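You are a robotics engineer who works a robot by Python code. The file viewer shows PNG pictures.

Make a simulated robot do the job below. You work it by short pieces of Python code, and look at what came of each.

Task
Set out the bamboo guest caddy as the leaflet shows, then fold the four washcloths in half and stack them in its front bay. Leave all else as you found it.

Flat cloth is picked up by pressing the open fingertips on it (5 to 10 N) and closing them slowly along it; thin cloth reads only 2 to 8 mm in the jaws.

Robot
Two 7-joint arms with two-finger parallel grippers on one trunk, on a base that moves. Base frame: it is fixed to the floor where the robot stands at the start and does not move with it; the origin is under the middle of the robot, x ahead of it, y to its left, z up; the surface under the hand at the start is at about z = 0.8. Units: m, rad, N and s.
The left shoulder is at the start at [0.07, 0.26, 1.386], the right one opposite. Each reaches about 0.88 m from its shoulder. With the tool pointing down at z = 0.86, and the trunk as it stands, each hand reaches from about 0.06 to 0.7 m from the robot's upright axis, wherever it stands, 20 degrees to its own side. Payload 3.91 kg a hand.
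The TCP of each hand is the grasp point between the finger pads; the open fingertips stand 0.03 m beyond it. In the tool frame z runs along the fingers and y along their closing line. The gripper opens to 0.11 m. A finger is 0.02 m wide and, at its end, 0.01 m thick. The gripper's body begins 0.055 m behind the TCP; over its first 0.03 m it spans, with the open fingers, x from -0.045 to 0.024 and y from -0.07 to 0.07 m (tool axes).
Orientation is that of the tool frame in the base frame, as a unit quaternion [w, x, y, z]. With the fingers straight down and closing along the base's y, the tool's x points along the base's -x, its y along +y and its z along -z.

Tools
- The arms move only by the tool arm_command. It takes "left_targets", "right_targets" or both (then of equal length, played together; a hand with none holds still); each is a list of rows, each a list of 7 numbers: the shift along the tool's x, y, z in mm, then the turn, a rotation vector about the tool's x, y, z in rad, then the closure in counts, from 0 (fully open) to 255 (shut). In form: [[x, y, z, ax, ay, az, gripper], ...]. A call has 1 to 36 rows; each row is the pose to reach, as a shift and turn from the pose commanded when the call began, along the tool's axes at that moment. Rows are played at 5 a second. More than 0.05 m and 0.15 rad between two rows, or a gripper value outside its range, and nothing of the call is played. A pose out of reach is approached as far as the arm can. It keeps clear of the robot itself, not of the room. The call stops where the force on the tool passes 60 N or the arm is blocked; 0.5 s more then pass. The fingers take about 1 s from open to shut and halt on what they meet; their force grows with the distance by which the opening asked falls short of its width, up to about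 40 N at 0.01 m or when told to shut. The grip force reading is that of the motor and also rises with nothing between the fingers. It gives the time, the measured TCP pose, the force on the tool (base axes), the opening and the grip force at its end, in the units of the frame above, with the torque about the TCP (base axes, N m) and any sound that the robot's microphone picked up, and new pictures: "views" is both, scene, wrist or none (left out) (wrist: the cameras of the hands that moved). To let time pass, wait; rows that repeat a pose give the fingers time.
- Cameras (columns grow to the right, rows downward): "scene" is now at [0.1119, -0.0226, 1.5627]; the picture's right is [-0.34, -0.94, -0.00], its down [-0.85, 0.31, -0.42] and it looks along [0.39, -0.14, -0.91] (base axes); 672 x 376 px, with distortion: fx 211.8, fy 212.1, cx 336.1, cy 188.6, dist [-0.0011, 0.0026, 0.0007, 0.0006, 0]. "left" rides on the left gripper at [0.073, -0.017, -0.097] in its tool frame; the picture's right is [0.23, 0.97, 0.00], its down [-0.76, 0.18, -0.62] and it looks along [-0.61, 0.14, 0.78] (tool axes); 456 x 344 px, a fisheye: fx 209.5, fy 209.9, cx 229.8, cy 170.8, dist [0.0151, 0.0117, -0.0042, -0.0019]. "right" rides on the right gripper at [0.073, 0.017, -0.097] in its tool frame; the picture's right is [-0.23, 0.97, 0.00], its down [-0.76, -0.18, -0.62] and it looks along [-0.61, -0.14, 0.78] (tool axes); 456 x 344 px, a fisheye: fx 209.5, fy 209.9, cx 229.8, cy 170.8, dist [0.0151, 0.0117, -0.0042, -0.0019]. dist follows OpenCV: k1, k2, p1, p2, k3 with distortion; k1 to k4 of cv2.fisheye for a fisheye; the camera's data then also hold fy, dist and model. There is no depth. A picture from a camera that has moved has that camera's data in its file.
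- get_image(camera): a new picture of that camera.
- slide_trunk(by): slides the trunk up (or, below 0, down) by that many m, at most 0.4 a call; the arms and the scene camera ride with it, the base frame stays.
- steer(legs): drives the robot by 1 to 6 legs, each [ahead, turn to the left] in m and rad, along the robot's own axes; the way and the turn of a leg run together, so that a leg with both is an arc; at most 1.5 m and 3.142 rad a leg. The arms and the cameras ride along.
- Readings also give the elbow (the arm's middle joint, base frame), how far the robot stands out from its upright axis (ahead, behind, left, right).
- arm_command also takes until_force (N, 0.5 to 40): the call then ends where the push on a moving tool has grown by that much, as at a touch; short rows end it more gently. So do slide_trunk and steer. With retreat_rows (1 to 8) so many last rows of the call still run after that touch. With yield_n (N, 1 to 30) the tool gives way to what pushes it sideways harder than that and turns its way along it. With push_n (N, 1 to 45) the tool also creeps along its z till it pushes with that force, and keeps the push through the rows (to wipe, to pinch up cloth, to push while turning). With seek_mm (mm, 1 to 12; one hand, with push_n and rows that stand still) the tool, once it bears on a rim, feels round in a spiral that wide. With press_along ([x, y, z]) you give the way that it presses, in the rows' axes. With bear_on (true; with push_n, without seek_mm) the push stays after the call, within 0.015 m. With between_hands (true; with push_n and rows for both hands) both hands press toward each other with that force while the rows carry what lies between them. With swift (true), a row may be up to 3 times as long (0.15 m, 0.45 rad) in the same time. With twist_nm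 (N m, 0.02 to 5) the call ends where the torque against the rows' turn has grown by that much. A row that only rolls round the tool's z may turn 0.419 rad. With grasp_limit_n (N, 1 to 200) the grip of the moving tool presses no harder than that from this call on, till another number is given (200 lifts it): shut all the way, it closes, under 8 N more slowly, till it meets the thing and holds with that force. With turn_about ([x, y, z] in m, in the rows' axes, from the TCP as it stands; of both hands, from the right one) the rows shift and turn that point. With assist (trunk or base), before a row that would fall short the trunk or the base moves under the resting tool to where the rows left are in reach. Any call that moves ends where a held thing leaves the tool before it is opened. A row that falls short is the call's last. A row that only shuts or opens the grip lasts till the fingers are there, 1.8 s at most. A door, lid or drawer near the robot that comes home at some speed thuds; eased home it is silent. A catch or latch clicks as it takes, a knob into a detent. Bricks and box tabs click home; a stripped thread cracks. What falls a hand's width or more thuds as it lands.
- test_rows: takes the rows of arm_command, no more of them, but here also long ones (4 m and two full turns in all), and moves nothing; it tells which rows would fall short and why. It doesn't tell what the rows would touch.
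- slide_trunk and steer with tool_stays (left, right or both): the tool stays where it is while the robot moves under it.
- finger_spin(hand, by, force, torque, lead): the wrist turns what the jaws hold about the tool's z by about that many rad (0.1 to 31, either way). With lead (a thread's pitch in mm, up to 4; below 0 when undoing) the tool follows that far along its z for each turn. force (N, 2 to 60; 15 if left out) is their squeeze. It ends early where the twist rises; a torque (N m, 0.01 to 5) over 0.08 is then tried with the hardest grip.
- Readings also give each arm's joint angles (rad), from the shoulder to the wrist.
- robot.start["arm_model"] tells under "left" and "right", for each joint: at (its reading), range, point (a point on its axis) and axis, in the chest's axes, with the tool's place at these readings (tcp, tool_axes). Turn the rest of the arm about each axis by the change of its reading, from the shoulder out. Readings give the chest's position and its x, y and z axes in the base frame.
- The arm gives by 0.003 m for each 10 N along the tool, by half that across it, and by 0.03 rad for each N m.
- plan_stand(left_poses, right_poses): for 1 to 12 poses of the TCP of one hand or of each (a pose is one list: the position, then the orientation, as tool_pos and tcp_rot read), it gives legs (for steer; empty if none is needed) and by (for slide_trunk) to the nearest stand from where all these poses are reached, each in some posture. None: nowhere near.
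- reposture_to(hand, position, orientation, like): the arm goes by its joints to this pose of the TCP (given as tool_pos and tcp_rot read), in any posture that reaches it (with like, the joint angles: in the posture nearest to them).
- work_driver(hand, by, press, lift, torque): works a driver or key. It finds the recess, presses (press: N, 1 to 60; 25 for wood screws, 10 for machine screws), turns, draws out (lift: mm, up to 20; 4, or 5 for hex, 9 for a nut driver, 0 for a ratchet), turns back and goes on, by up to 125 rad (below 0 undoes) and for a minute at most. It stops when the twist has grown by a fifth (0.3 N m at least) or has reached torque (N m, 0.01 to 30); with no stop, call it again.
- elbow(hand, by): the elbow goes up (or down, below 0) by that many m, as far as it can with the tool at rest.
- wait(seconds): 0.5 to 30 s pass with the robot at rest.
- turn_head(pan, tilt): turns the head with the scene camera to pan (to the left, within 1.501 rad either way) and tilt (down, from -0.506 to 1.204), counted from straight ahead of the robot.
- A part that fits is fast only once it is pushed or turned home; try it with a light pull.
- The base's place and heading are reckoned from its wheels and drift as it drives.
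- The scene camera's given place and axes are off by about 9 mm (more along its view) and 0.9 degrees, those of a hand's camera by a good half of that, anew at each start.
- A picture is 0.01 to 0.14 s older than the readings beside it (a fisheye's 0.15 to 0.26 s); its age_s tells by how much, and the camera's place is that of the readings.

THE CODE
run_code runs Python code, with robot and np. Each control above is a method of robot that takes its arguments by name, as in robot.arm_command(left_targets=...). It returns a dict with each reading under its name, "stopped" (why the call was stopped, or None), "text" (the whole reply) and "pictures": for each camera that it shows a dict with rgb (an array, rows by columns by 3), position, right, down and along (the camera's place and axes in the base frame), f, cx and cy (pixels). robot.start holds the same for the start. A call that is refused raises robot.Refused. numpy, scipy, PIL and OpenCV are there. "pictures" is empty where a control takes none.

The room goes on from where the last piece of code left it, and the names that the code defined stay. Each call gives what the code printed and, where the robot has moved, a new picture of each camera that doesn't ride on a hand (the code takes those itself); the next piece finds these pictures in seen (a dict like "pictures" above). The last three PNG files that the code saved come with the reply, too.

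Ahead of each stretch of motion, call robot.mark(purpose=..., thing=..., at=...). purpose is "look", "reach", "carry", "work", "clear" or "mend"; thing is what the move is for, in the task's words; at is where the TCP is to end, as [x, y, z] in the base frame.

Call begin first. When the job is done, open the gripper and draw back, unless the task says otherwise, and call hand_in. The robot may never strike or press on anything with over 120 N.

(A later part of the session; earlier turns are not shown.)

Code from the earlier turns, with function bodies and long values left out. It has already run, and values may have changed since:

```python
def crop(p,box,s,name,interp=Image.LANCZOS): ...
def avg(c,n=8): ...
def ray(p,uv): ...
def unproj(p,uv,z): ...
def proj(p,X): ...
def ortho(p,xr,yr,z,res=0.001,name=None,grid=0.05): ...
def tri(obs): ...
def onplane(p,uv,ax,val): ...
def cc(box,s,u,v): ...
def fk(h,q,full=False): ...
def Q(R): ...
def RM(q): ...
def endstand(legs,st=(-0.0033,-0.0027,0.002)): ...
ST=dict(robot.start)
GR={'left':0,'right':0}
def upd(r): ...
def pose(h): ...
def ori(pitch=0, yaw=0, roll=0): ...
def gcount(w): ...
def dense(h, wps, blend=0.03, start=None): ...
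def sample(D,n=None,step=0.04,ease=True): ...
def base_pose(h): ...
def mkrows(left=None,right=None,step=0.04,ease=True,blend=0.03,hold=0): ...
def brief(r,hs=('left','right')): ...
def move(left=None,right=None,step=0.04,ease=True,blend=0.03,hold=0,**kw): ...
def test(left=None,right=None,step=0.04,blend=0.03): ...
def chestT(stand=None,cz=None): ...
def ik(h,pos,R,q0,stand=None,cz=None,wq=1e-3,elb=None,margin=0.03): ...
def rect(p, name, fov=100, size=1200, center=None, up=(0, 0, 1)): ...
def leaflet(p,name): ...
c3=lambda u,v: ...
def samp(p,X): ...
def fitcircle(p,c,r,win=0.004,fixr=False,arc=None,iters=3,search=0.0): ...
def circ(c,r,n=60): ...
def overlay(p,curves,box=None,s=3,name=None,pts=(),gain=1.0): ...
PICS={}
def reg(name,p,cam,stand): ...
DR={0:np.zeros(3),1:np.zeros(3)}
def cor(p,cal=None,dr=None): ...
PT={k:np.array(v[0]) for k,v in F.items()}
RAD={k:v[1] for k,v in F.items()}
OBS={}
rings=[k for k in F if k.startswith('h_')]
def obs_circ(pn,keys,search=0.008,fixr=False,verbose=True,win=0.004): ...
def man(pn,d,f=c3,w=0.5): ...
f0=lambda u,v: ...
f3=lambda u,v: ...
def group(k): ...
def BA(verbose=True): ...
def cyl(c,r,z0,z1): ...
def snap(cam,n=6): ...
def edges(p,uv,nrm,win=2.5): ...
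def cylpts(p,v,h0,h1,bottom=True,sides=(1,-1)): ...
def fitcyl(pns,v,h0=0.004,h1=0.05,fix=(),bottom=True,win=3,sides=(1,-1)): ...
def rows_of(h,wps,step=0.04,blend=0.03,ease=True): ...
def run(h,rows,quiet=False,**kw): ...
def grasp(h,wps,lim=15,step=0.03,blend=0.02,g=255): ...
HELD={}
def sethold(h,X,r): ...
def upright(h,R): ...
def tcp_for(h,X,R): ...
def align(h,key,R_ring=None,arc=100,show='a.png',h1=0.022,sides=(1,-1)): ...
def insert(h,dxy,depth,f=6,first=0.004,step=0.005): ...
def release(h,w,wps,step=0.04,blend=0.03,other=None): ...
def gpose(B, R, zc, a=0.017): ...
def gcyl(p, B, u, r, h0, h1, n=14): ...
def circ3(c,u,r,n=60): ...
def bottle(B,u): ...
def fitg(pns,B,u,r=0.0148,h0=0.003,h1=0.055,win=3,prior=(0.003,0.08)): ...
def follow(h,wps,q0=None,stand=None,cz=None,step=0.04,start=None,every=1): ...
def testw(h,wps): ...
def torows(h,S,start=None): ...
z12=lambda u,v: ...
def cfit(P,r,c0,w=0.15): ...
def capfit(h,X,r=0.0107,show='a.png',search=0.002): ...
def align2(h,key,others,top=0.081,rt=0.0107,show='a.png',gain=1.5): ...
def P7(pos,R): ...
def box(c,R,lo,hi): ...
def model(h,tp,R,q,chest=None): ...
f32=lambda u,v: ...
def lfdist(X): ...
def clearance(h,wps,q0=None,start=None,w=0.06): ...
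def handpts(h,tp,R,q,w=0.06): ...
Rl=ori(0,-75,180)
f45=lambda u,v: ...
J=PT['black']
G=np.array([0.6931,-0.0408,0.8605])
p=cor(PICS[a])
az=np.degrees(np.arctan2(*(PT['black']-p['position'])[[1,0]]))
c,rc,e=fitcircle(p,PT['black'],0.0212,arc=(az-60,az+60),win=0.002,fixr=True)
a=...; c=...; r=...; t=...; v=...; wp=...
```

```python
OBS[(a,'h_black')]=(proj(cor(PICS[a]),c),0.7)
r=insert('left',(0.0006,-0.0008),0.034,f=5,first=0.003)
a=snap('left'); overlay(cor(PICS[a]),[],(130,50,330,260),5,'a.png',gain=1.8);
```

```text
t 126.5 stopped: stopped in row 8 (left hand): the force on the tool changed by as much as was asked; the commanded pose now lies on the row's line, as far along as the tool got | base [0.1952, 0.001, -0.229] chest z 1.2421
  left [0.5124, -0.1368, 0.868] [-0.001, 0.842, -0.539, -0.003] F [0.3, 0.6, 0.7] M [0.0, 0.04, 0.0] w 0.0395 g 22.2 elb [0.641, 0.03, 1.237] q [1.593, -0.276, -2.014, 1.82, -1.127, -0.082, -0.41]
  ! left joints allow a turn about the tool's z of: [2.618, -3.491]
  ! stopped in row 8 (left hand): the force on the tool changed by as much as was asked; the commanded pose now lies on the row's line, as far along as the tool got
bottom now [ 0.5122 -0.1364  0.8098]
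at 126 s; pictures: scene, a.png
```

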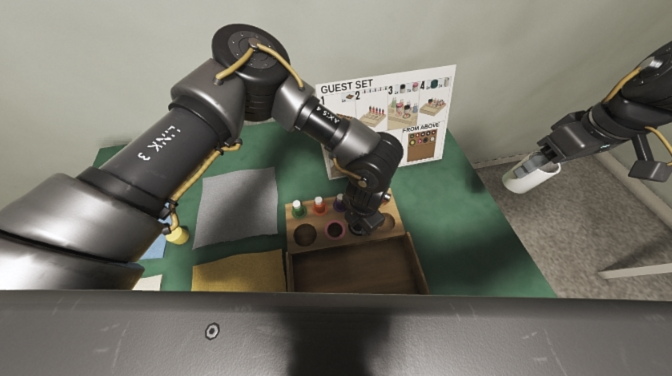

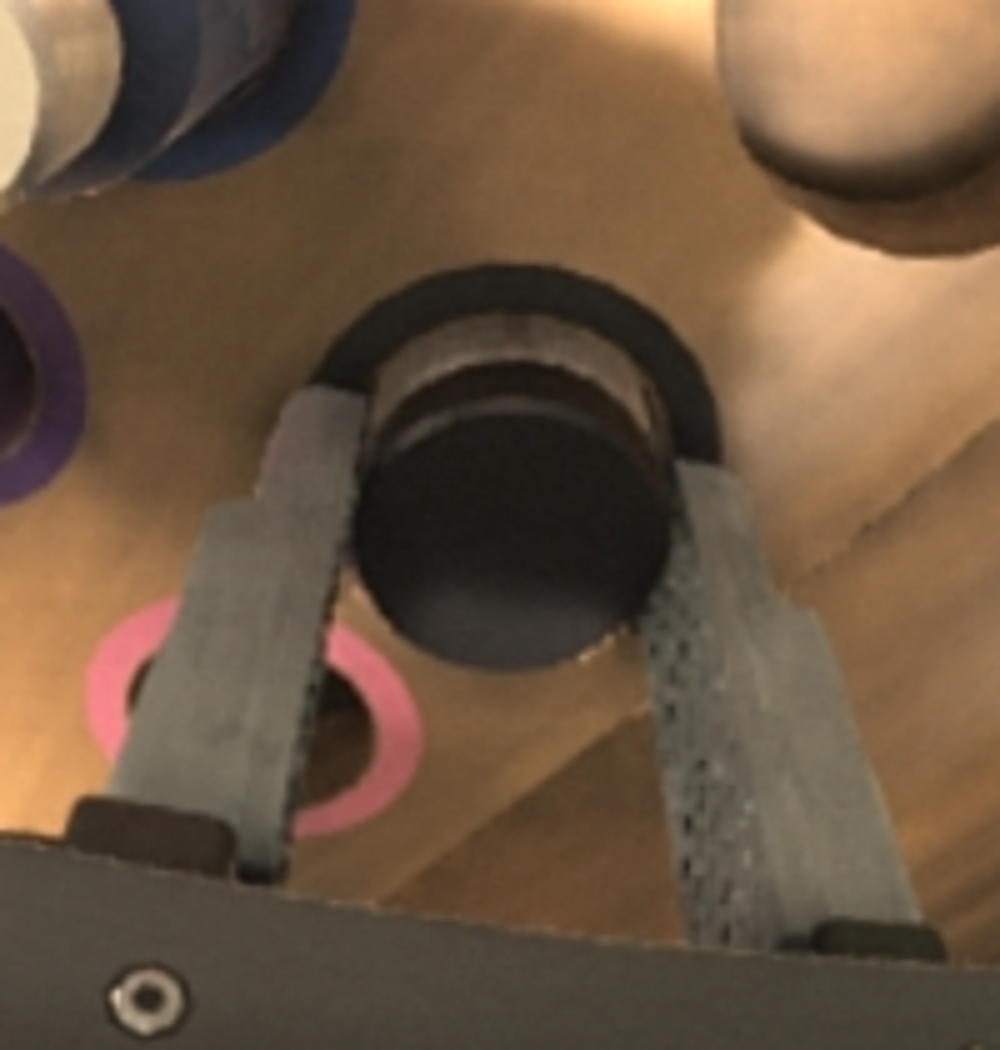

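```python
p0,R0_=pose('left'); J=PT['pink']
Rp=ori(13,22,180); G=gpose(J,Rp,0.8375,0.0235); G1=G+[-0.016,-0.006,0.07]
wp=[(p0+[0,0.003,0.085],None),([0.70,0.2,0.965],ori(8,-20,180),gcount(0.065)),(G1,Rp,gcount(0.065))]
t=test(left=wp+[(G,Rp)]); print(G)
if 'every row' in t['text']:
    robot.mark(purpose='reach',thing='the pink-lidded jar',at=list(G))
    GR['left']=gcount(0.054); rows=[[0,0,0,0,0,0,GR['left']]]+rows_of('left',wp,0.04,0.035); rows+=[rows[-1]]*2
    r=run('left',rows)
    a=snap('left'); print(a); p=cor(PICS[a])
    c,rc,e=fitcircle(p,J,0.0207,search=0.003,win=0.002); print(c,rc,e,J)
    overlay(p,cyl(c,rc,0.802,c[2])+cyl(PT['teal'],0.033,0.802,PT['teal'][2]),None,3,'a.png',gain=1.3);
```

```text
25 rows: every row is in reach
[0.91934685 0.52127502 0.8603977 ]
t 132.1 stopped: None | base [0.1952, 0.001, -0.229] chest z 1.2414
  left [0.9026, 0.516, 0.9291] [-0.019, 0.975, 0.191, 0.115] F [0.3, 0.2, -0.2] M [-0.03, 0.04, 0.0] w 0.0655 g 0.0 elb [0.617, 0.478, 1.255] q [1.703, 0.984, -2.168, 0.96, -1.007, 0.195, -0.887]
  ! left joints allow a turn about the tool's z of: [2.269, -4.363]
L50
[0.92423187 0.52200852 0.84473504] 0.021045582184547114 7.509763038604222e-05 [0.92424827 0.52325533 0.84473504]
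at 132 s; pictures: scene, a.png
```

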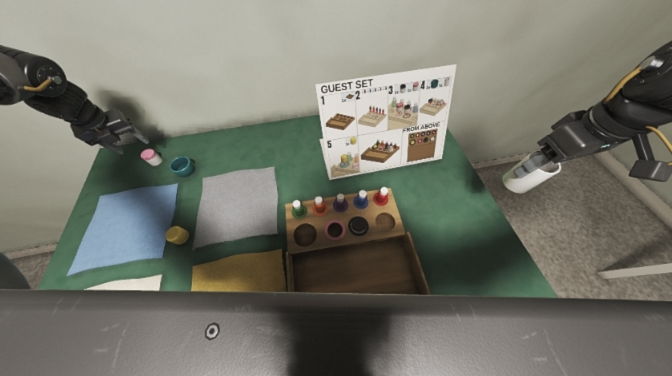

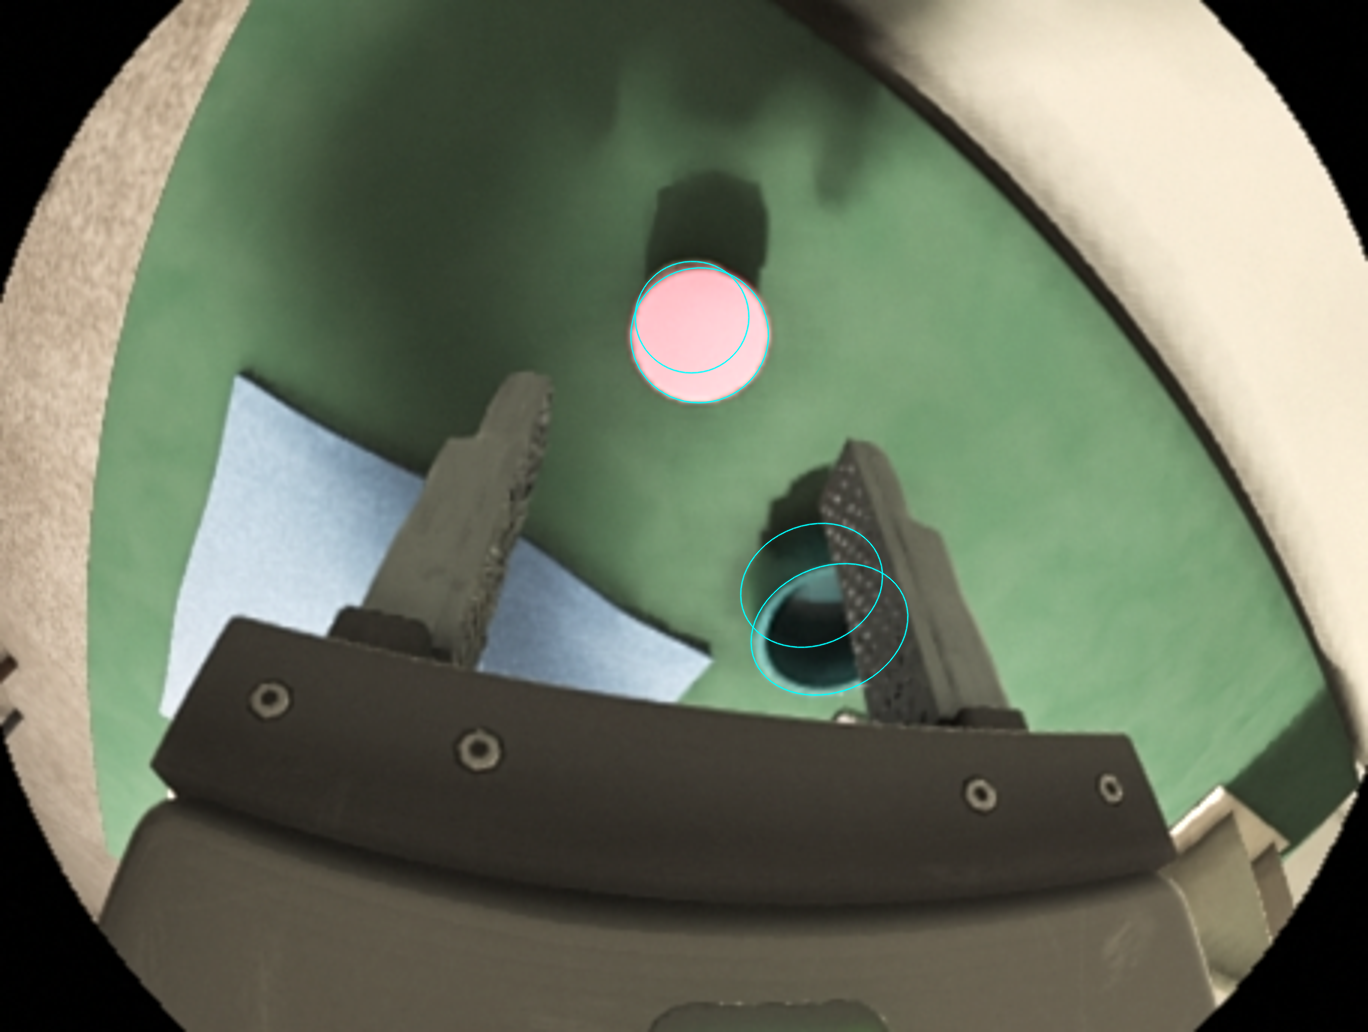

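```python
OBS[(a,'pink')]=(proj(p,c),1.0)
G=gpose(c,Rp,0.8378,0.0235)
r=grasp('left',[(G-Rp[:,2]*0.035,Rp,gcount(0.062)),(G,Rp,gcount(0.056))],lim=25)
a,c=capfit('left',[c[0],c[1],0.8447],r=0.021,show='b.png')
if 0.038<ST['left_width']<0.045:
    sethold('left',[c[0],c[1],0.802],0.0205); p0,_=pose('left')
    Rh=upright('left',ori(13,-65,180)); T=tcp_for('left',PT['h_pink']+[0,-0.0005,0.007],Rh)
    wp=[(p0+[-0.012,-0.008,0.075],None),([0.66,0.17,0.965],ori(13,-30,180)),(T+[0.0,0.008,0.06],Rh),(T,Rh)]
    t=test(left=wp)
    if 'every row' in t['text']:
        robot.mark(purpose='carry',thing='the pink-lidded jar',at=list(T-[0,0,0.03]))
        r=move(left=wp,blend=0.035,step=0.038,hold=2)
        if not r['stopped']:
            a,c,v=align('left','h_pink',h1=0.016); print(T-pose('left')[0]); obs_circ(a,['h_white','h_black'],search=0.003); crop(PICS[a],(0,0,456,344),3,'c.png')
```

```text
t 134.7 stopped: None | base [0.1952, 0.001, -0.229] chest z 1.2414
  left [0.919, 0.5195, 0.8605] [-0.02, 0.976, 0.187, 0.11] F [0.9, 0.3, 0.4] M [-0.07, -0.04, 0.01] w 0.0395 g 22.8 elb [0.643, 0.438, 1.201] q [1.484, 0.852, -2.173, 0.681, -0.866, 0.332, -0.918]
  ! left joints allow a turn about the tool's z of: [2.269, -4.887]
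L51 cap [0.9244 0.5206 0.8447] 0.021 0.24
in tool [-7.8  0.9 58.2] [ 0.222  0.002 -0.975]
23 rows: every row is in reach
t 140.0 stopped: None | base [0.1952, 0.001, -0.229] chest z 1.2424
  left [0.5163, -0.0638, 0.8977] [0.059, 0.84, -0.532, 0.092] F [0.3, 0.1, -0.7] M [-0.02, 0.05, -0.01] w 0.0393 g 22.1 elb [0.679, 0.103, 1.246] q [1.614, -0.058, -1.993, 2.257, -1.154, -0.443, -0.229]
  ! left joints allow a turn about the tool's z of: [2.793, -3.142]
['L52'] cyl [ 0.5181 -0.0697  0.02    0.8392] res 0.09
L52 ring-PT [-0.5 -1.1  0. ] e 0.09 | held-pred [ 0.4 -0.9] | ring-held [-3.3  2.1]
[-0.00235799  0.00212807  0.00052585]
L52 h_white [-0.9 -0.7  0. ] 29.0 0.09
L52 h_black [-0.8 -1.1  0. ] 30.2 0.09
at 140 s; pictures: scene, b.png, a.png, c.png
```

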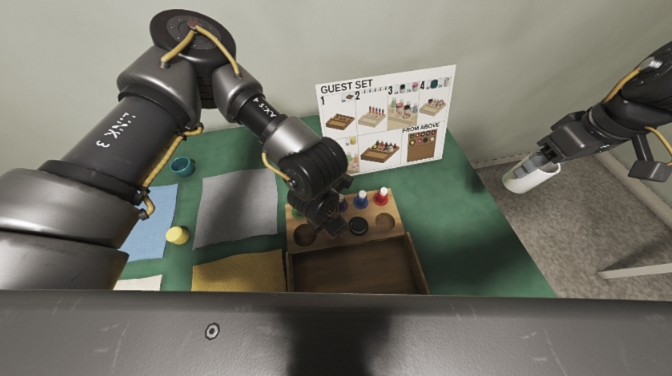

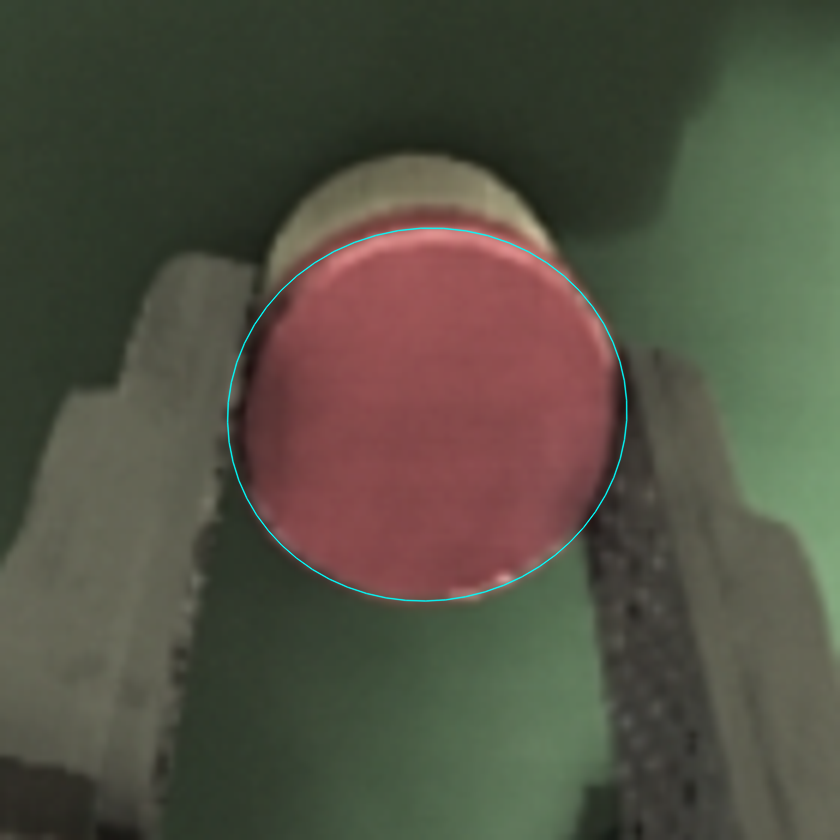

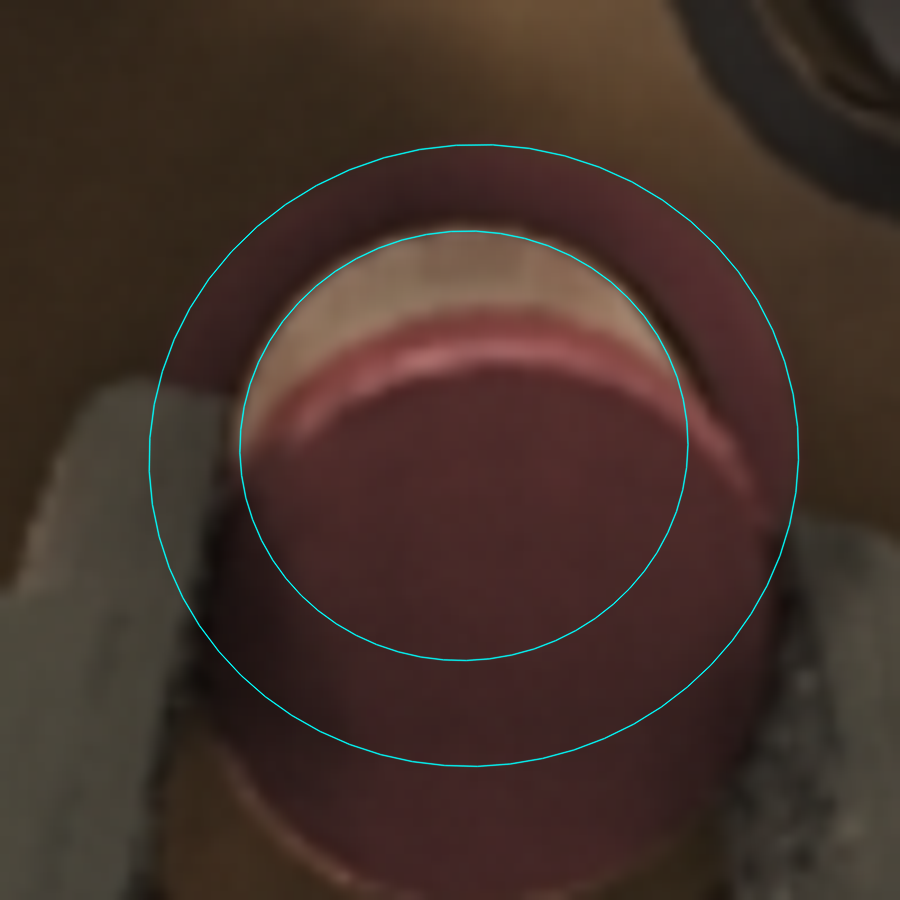

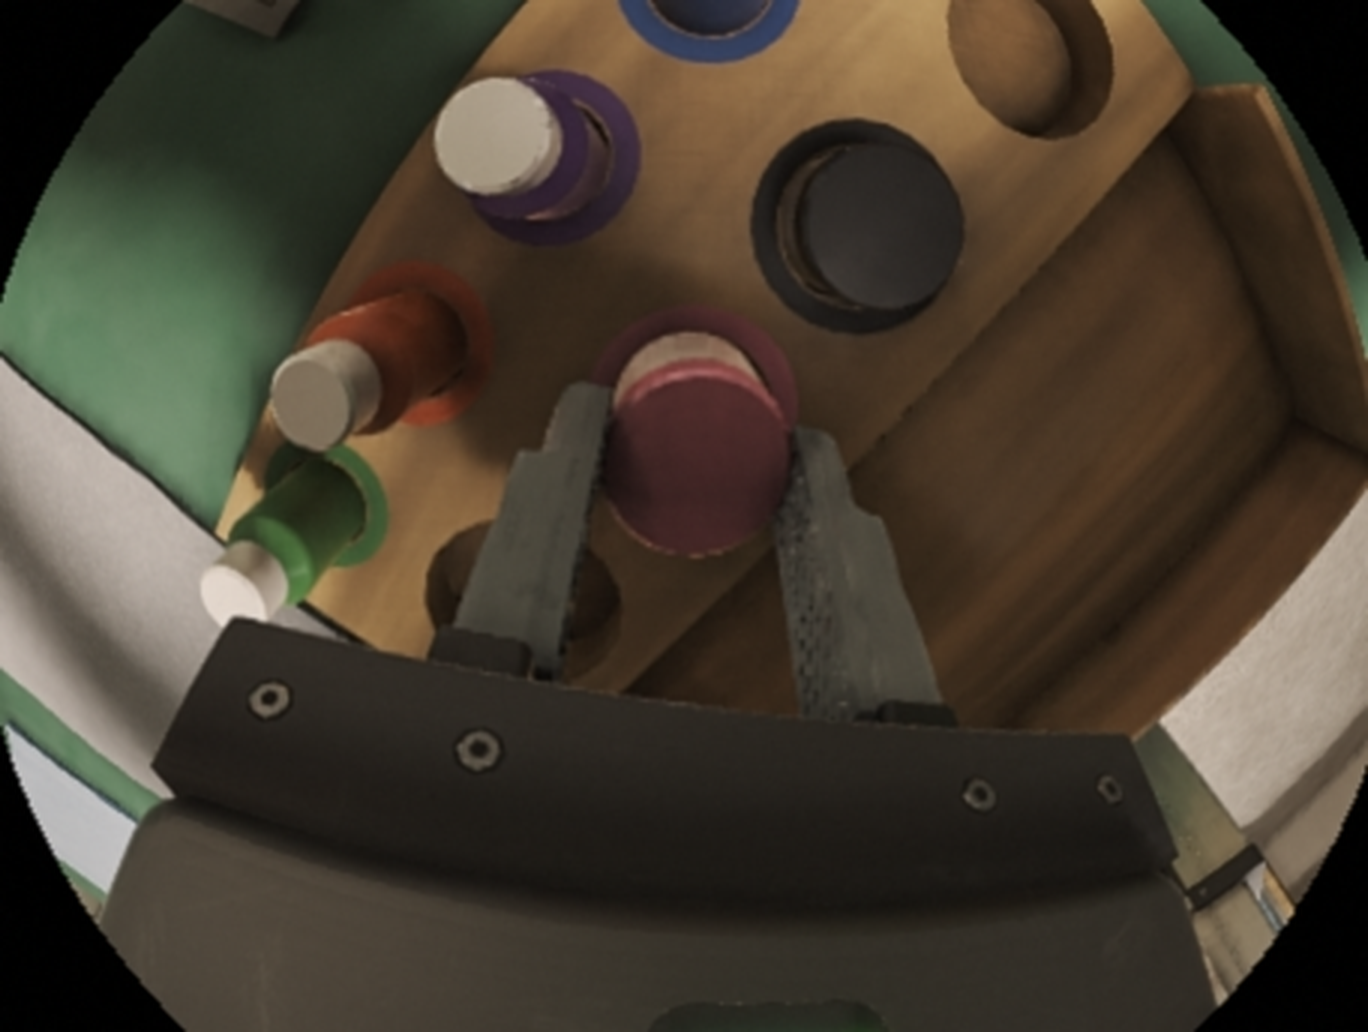

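```python
OBS[(a,'h_pink')]=(proj(cor(PICS[a]),c),0.7)
r=insert('left',(-0.0032,0.0020),0.033,f=5,first=0.0015)
a=snap('left'); overlay(cor(PICS[a]),[],(130,50,330,260),5,'a.png',gain=1.8);
```

```text
t 142.2 stopped: stopped in row 8 (left hand): the force on the tool changed by as much as was asked; the commanded pose now lies on the row's line, as far along as the tool got | base [0.1952, 0.001, -0.229] chest z 1.2423
  left [0.5128, -0.0617, 0.8684] [0.06, 0.84, -0.532, 0.092] F [0.1, 0.3, 0.4] M [-0.05, 0.05, -0.01] w 0.0393 g 21.6 elb [0.678, 0.104, 1.216] q [1.538, -0.056, -2.039, 2.211, -1.141, -0.511, -0.276]
  ! left joints allow a turn about the tool's z of: [2.618, -3.316]
  ! stopped in row 8 (left hand): the force on the tool changed by as much as was asked; the commanded pose now lies on the row's line, as far along as the tool got
bottom now [ 0.514  -0.0668  0.8099]
at 142 s; pictures: scene, a.png
```

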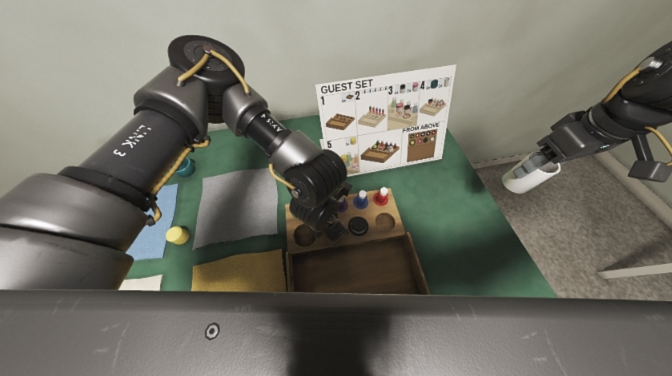

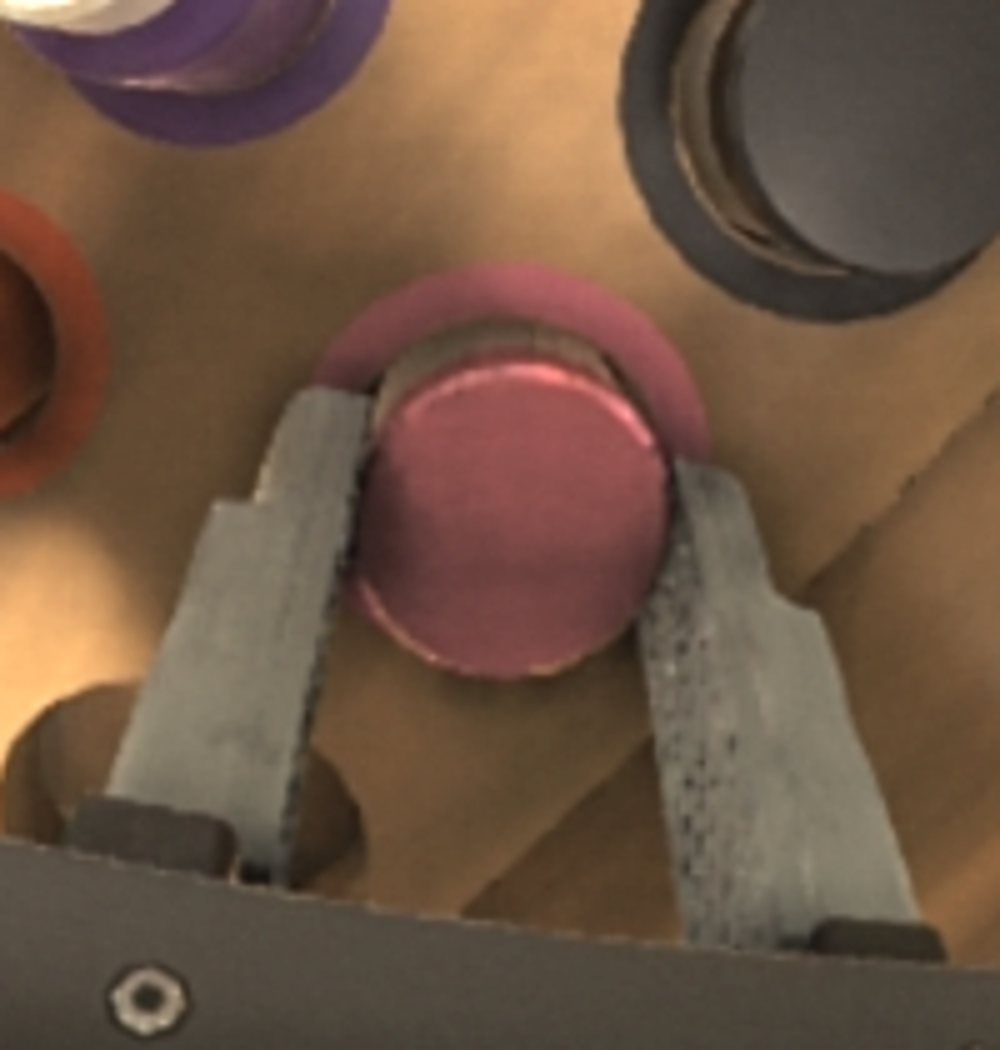

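```python
p0,R0_=pose('left'); J=PT['teal']
Rp=ori(0,15,180); G=np.array([J[0],J[1],0.859]); G1=G+[-0.006,-0.002,0.065]
wp=[(p0+[0,0.003,0.085],None),([0.68,0.18,0.96],ori(6,-22,180),gcount(0.088)),(G1,Rp,gcount(0.088))]
t=test(left=wp+[(G,Rp)]); print(G)
if 'every row' in t['text']:
    robot.mark(purpose='reach',thing='the teal cup',at=list(G))
    GR['left']=gcount(0.054); rows=[[0,0,0,0,0,0,GR['left']]]+rows_of('left',wp,0.04,0.035); rows+=[rows[-1]]*2
    r=run('left',rows)
    a=snap('left'); print(a)
    PT['teal'][2]=0.8395
    for pn in [a,'L19','L15','L21','L2']:
        p=cor(PICS[pn]); c,rc,e=fitcircle(p,PT['teal'],0.029,search=0.003,win=0.002); print(pn,c,rc,e); OBS[(pn,'teal')]=(proj(p,c),1.0)
    print(tri([(cor(PICS[pn]),OBS[(pn,'teal')][0]) for pn in [a,'L19','L15','L21','L2']]))
    p=cor(PICS[a]);c,rc,e=fitcircle(p,PT['teal'],0.0325,search=0.003,win=0.002); print(c,rc)
    overlay(p,cyl(c,rc,0.802,c[2]),(130,10,330,210),5,'a.png',gain=1.3);
```

```text
20 rows: every row is in reach
[0.85762279 0.40938533 0.859     ]
t 147.3 stopped: None | base [0.1952, 0.001, -0.229] chest z 1.2432
  left [0.8525, 0.4076, 0.9232] [0.001, 0.992, 0.129, 0.0] F [0.0, 0.1, -0.1] M [-0.01, 0.01, 0.01] w 0.0863 g 0.1 elb [0.632, 0.457, 1.268] q [1.74, 0.915, -2.168, 1.21, -1.168, 0.257, -0.766]
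  ! left joints allow a turn about the tool's z of: [2.269, -3.84]
L54
L54 [0.85943655 0.40898107 0.8395    ] 0.028596893332534783 4.2999845253438395e-05
L19 [0.85739601 0.4095265  0.8395    ] 0.028580196819621883 7.022584239725193e-05
L15 [0.85651842 0.40904359 0.8395    ] 0.028687789243613048 0.00010537809497605555
L21 [0.85695969 0.40911715 0.8395    ] 0.028541407416997365 8.022624119268861e-05
L2 [0.8562704  0.41001133 0.8395    ] 0.028786199691919437 7.665564003654342e-05
(array([0.85784817, 0.40996952, 0.83840766]), [array([-1.8,  0.5]), array([-0.4, -0.6]), array([-0.2,  0.4]), array([-0.1, -0. ]), array([-0.6,  0.2])])
[0.85932407 0.40884662 0.8395    ] 0.032902532081196596
at 147 s; pictures: scene, a.png
```

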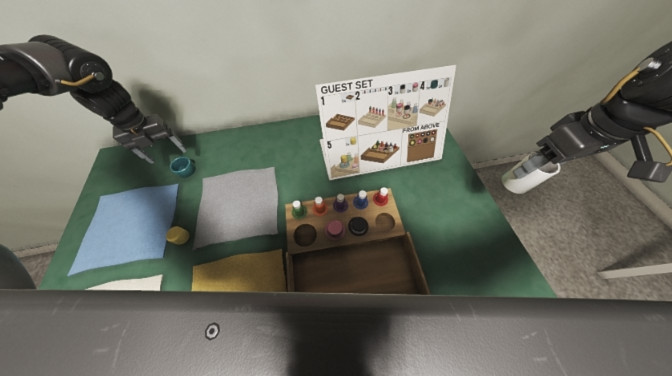

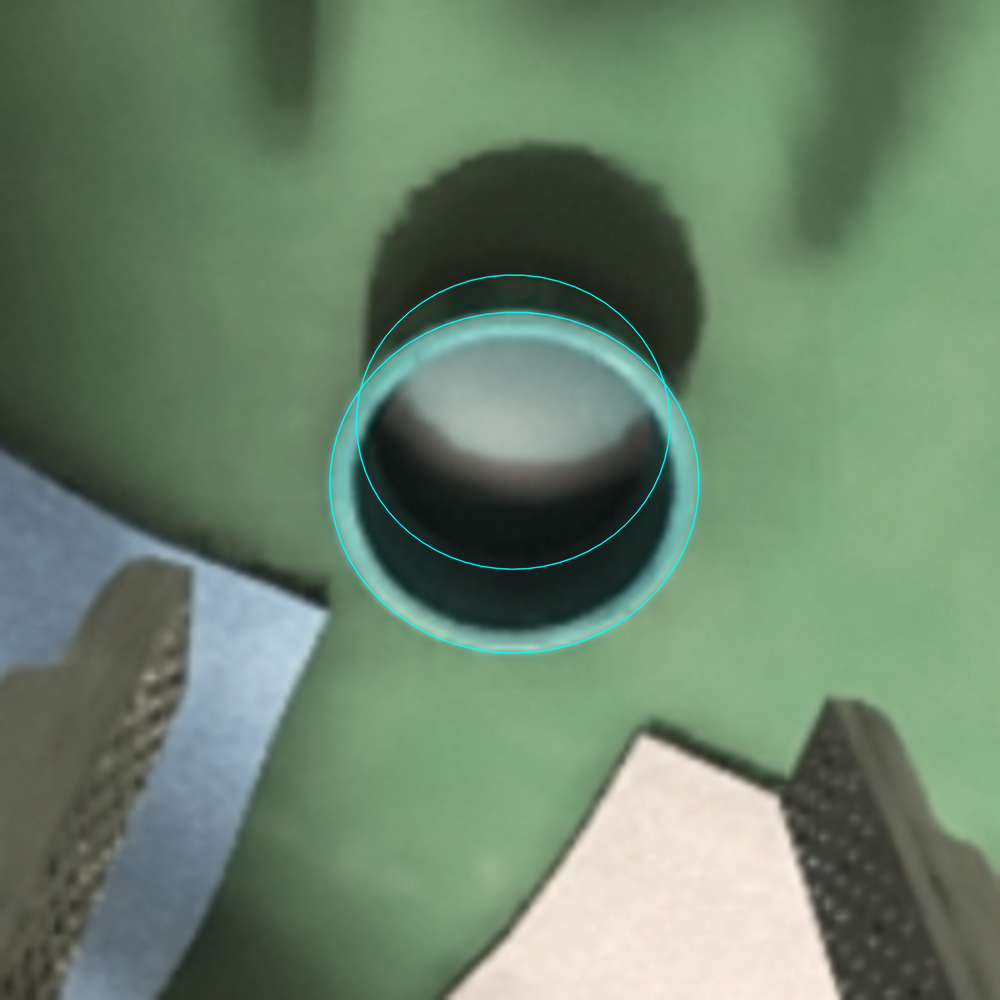

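```python
G=np.array([0.8588,0.4089,0.8577])
r=grasp('left',[(G+[0,0,0.03],Rp,gcount(0.084)),(G,Rp,gcount(0.078))],lim=25)
a,c=capfit('left',[G[0],G[1],0.838],r=0.0287,show='b.png')
if 0.06<ST['left_width']<0.068:
    sethold('left',[c[0],c[1],0.802],0.0325); p0,_=pose('left')
    Rh=upright('left',ori(0,-35,180)); T=tcp_for('left',PT['h_teal']+[-0.0005,-0.0008,0.007],Rh)
    wp=[(p0+[-0.005,-0.005,0.07],None),([0.62,0.17,0.95],ori(0,-22,180)),(T+[0.0,0.008,0.05],Rh),(T,Rh)]
    t=test(left=wp,step=0.033)
    if 'every row' in t['text']:
        robot.mark(purpose='carry',thing='the teal cup',at=list(T-[0,0,0.03]))
        r=move(left=wp,blend=0.035,step=0.033,hold=2)
        if not r['stopped']:
            a=align2('left','h_teal',['h_pink'],top=0.036,rt=0.0287,gain=1.8); print(T-pose('left')[0]); crop(PICS[a],(0,0,456,344),3,'c.png')
```

```text
t 149.5 stopped: None | base [0.1952, 0.001, -0.229] chest z 1.2432
  left [0.8593, 0.4089, 0.8583] [0.001, 0.991, 0.133, -0.002] F [-0.2, 0.4, 0.5] M [-0.04, 0.01, 0.01] w 0.0653 g 22.6 elb [0.645, 0.438, 1.227] q [1.576, 0.855, -2.159, 1.073, -1.045, 0.272, -0.784]
  ! left joints allow a turn about the tool's z of: [2.443, -4.014]
L55 cap [0.8588 0.4079 0.838 ] 0.0289 0.05
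in tool [-0.5  0.7 56.3] [-0.004  0.001 -1.   ]
21 rows: every row is in reach
t 154.2 stopped: None | base [0.1952, 0.001, -0.229] chest z 1.2414
  left [0.5181, 0.0216, 0.8931] [-0.002, 0.953, -0.302, 0.0] F [0.0, 0.0, -0.8] M [-0.01, 0.01, 0.01] w 0.065 g 22.7 elb [0.692, 0.148, 1.251] q [1.632, 0.065, -2.044, 2.347, -1.183, -0.272, 0.258]
  ! left joints allow a turn about the tool's z of: [3.142, -2.618]
h_pink [-0.6 -1.7  0. ] 30.3 0.09
L56 top-pred [0.6 0.8 0. ] 29.7 u [-0.006 -0.003  1.   ] foot model [0.5173 0.0215 0.8368] | hole-model [ 1.4 -1.8] hole-top [ 1.  -2.5]
[ 0.00184764 -0.00073201  0.00287841]
at 154 s; pictures: scene, b.png, a.png, c.png
```

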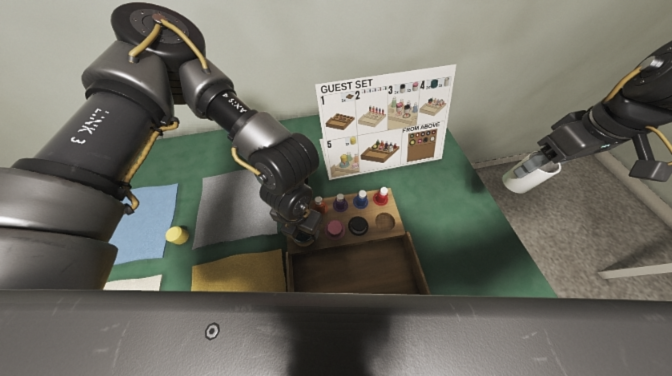

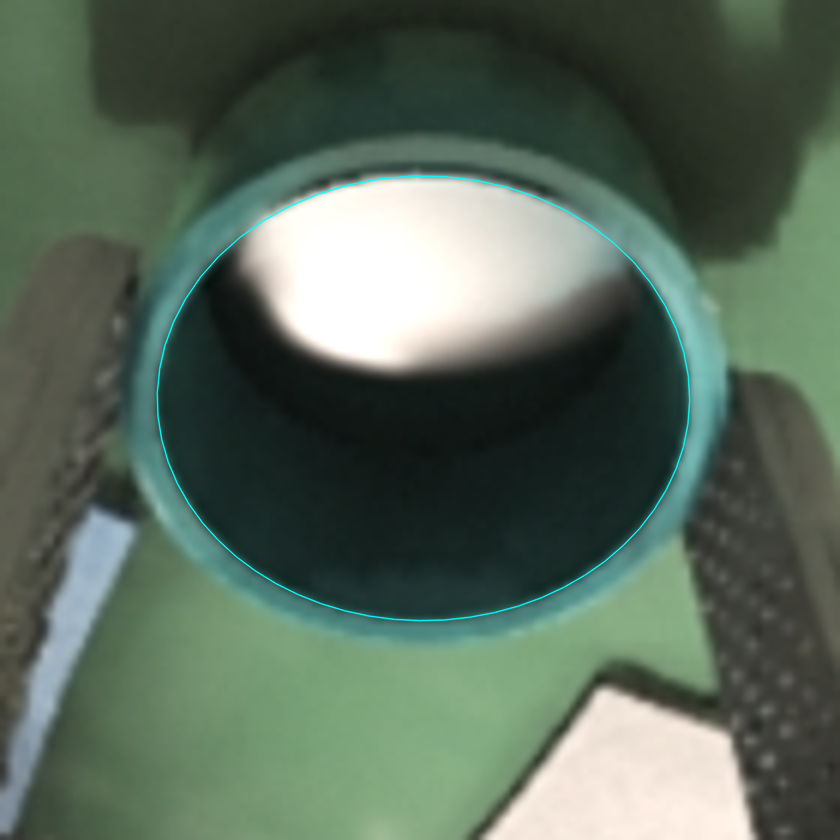

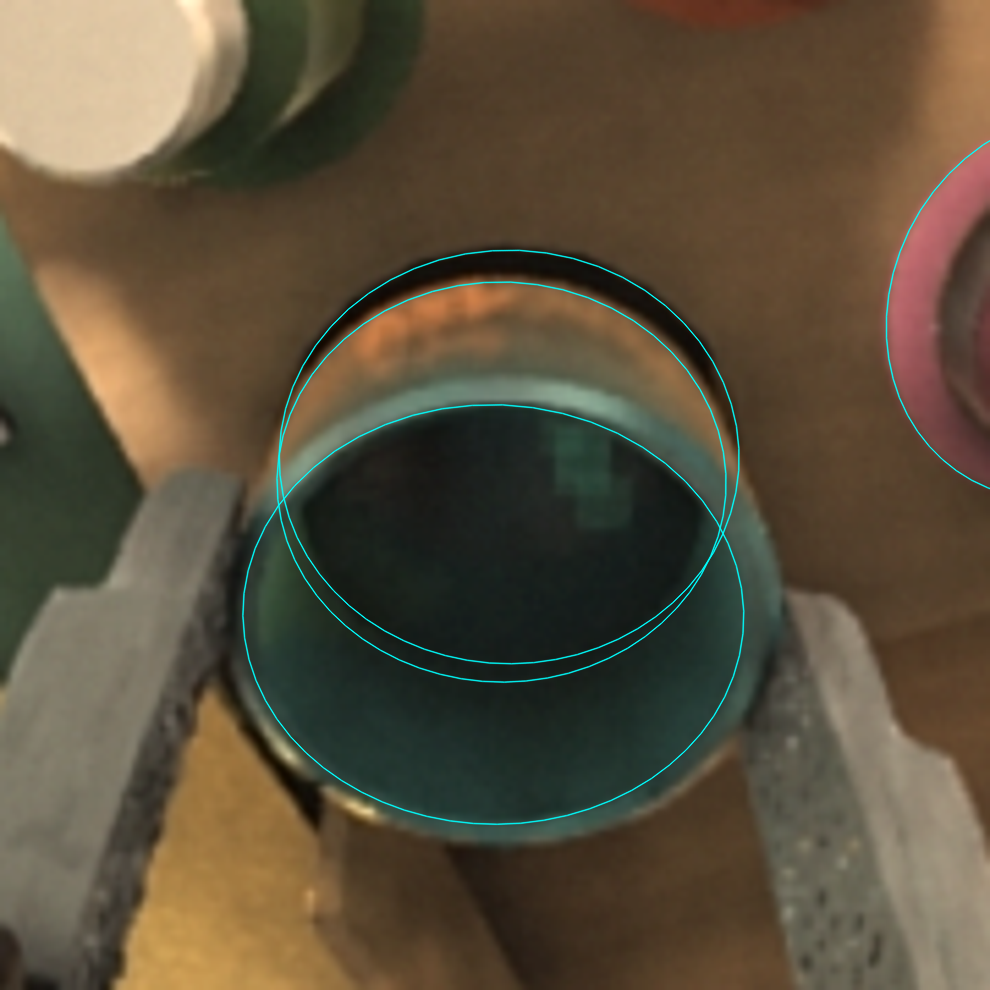

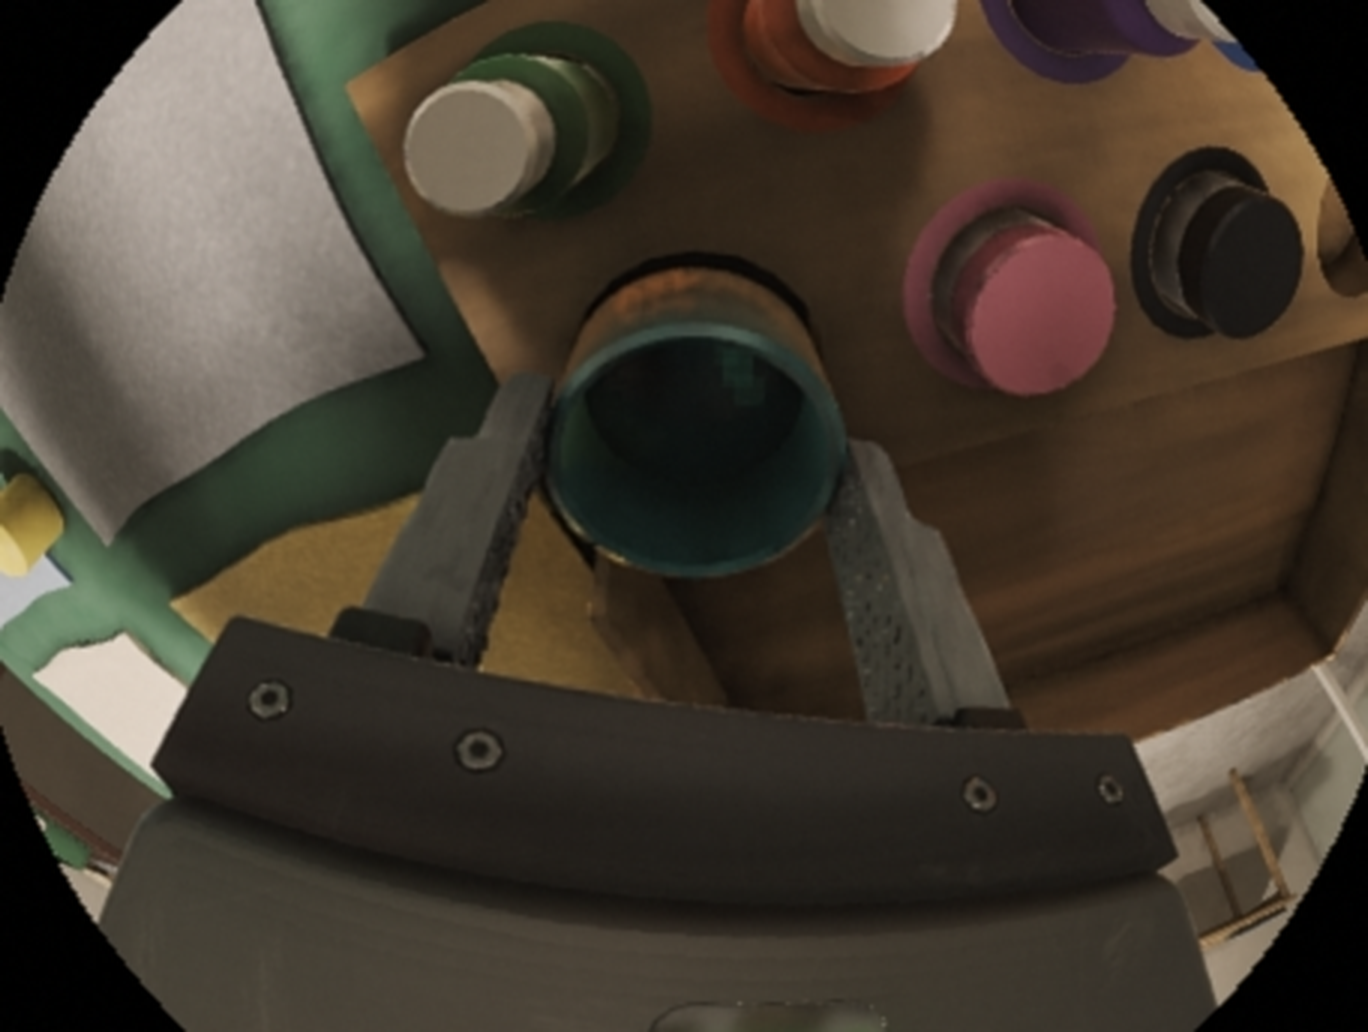

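```python
p=cor(PICS[a]); tp,R=pose('left'); B=tp+R@HELD['left']['off']
az=np.degrees(np.arctan2(*(p['position']-PT['h_teal'])[[1,0]]))
ch,_,e1=fitcircle(p,PT['h_teal']+[-0.0006,-0.0017,0],0.0341,arc=(az-48,az+48),fixr=True,win=0.0012)
cb,_,e2=fitcircle(p,B,0.033,arc=(az-48,az+48),fixr=True,win=0.0012)
print(ch,cb,B,(ch-cb)*1000,e1,e2)
d=0.5*((ch-cb)[:2]+np.array([0.0014,-0.0018])); print(d)
if np.linalg.norm((ch-cb)[:2]-[0.0014,-0.0018])<0.002:
    r=insert('left',d,0.0305,f=5,first=0.0005,step=0.005)
    a=snap('left'); overlay(cor(PICS[a]),[],(130,50,330,260),5,'a.png',gain=1.8);
```

```text
[0.51890552 0.01969212 0.83267841] [0.51733292 0.02123719 0.83679445] [0.51733337 0.02148723 0.83679445] [ 1.57259786 -1.54506391 -4.116046  ] 8.516897467064735e-05 5.085526421506469e-05
[ 0.0014863  -0.00167253]
t 156.4 stopped: stopped in row 7 (left hand): the force on the tool changed by as much as was asked; the commanded pose now lies on the row's line, as far along as the tool got | base [0.1952, 0.001, -0.229] chest z 1.2414
  left [0.5199, 0.0203, 0.8662] [-0.001, 0.953, -0.302, -0.001] F [-0.1, 0.5, 0.4] M [-0.04, -0.02, 0.01] w 0.065 g 23.0 elb [0.692, 0.15, 1.2241] q [1.564, 0.066, -2.077, 2.285, -1.18, -0.328, 0.199]
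  ! left joints allow a turn about the tool's z of: [3.142, -2.793]
  ! stopped in row 7 (left hand): the force on the tool changed by as much as was asked; the commanded pose now lies on the row's line, as far along as the tool got
bottom now [0.519  0.0201 0.8099]
at 156 s; pictures: scene, a.png
```

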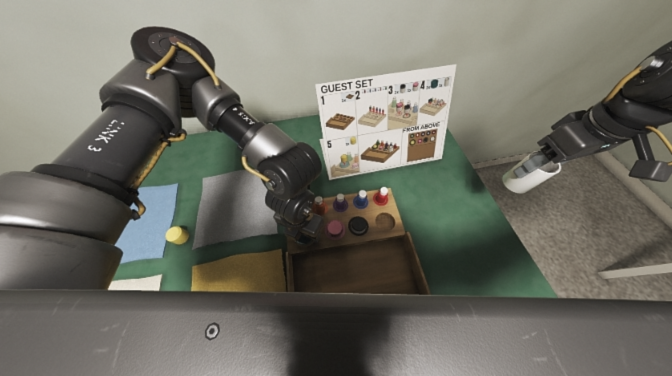

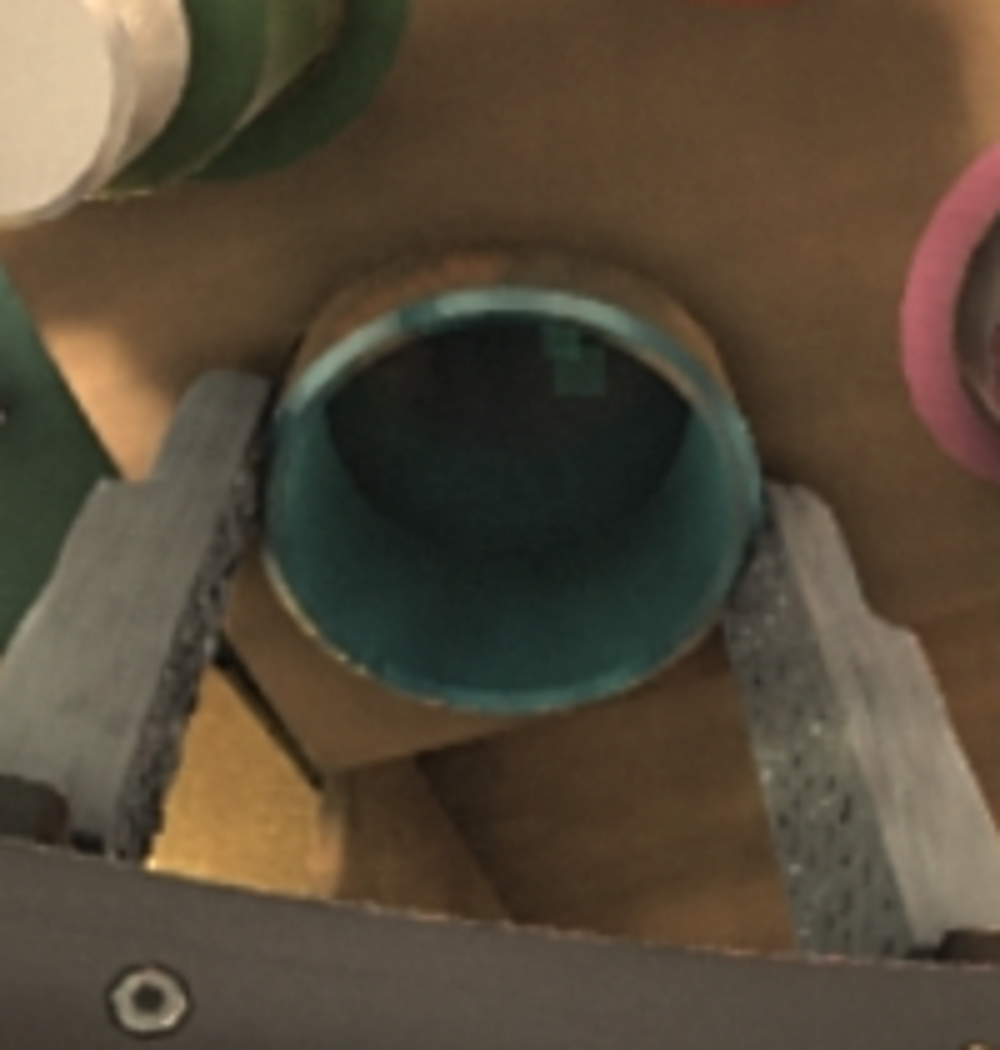

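```python
p0,R0_=pose('left'); J=PT['candle']
Rp=ori(0,-10,180); G1=np.array([J[0]-0.004,J[1],0.925])
Rh=upright('right',ori(4,20)); T=tcp_for('right',PT['h_white']+[-0.001,-0.0005,0.008],Rh)
GR['left']=gcount(0.078)
wl=[(p0+[0,0.0,0.075],None),([0.56,0.2,0.95],ori(0,-22,180),gcount(0.07)),(G1,Rp,gcount(0.065))]
wr=[(T+[0,-0.012,0.075],Rh),(T,Rh)]
rows=mkrows(wl,wr,step=0.036,hold=2); rows['left_targets'].insert(0,[0,0,0,0,0,0,GR['left']]); rows['right_targets'].insert(0,[0,0,0,0,0,0,255])
t=robot.test_rows(**rows); print(t['text'])
if 'every row' in t['text']:
    robot.mark(purpose='carry',thing='the white tumbler',at=list(T-[0,0,0.03]))
    r=upd(robot.arm_command(**rows)); GR['left']=rows['left_targets'][-1][6]; brief(r)
    a=snap('right'); p=cor(PICS[a]); tp,R=pose('right'); B=tp+R@HELD['right']['off']
    az=np.degrees(np.arctan2(*(p['position']-PT['h_white'])[[1,0]]))
    ch,_,e1=fitcircle(p,PT['h_white'],0.029,arc=(az-55,az+55),fixr=True,win=0.002)
    cb,_,e2=fitcircle(p,B,0.028,arc=(az-55,az+55),fixr=True,win=0.002)
    print(a,ch,PT['h_white'],cb,B,(ch-cb)*1000,e1,e2,R@HELD['right']['up']); obs_circ(a,['h_black','h_pink'],search=0.002)
    overlay(p,[circ(ch,0.029),circ(cb,0.028)],(130,40,330,240),5,'a.png',gain=1.3)
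    b=snap('left'); p=cor(PICS[b]); c,rc,e=fitcircle(p,J,0.021,search=0.004); print(b,c,rc,J)
    overlay(p,cyl(c,rc,0.802,c[2]),(130,10,330,210),5,'b.png');
```

```text
left hand would fall short: row 6, 7, 8, 9, 10, 11, 12, 13, 14, 15, 16, 17, 18 (row 6: joint 3, 4 at its end (1 is at the shoulder); short by 0.006 m and 0.0 rad; another posture of the arm reaches the last pose; with assist the robot looks for a place from which the rows are in reach)
at 156 s; pictures: scene
```

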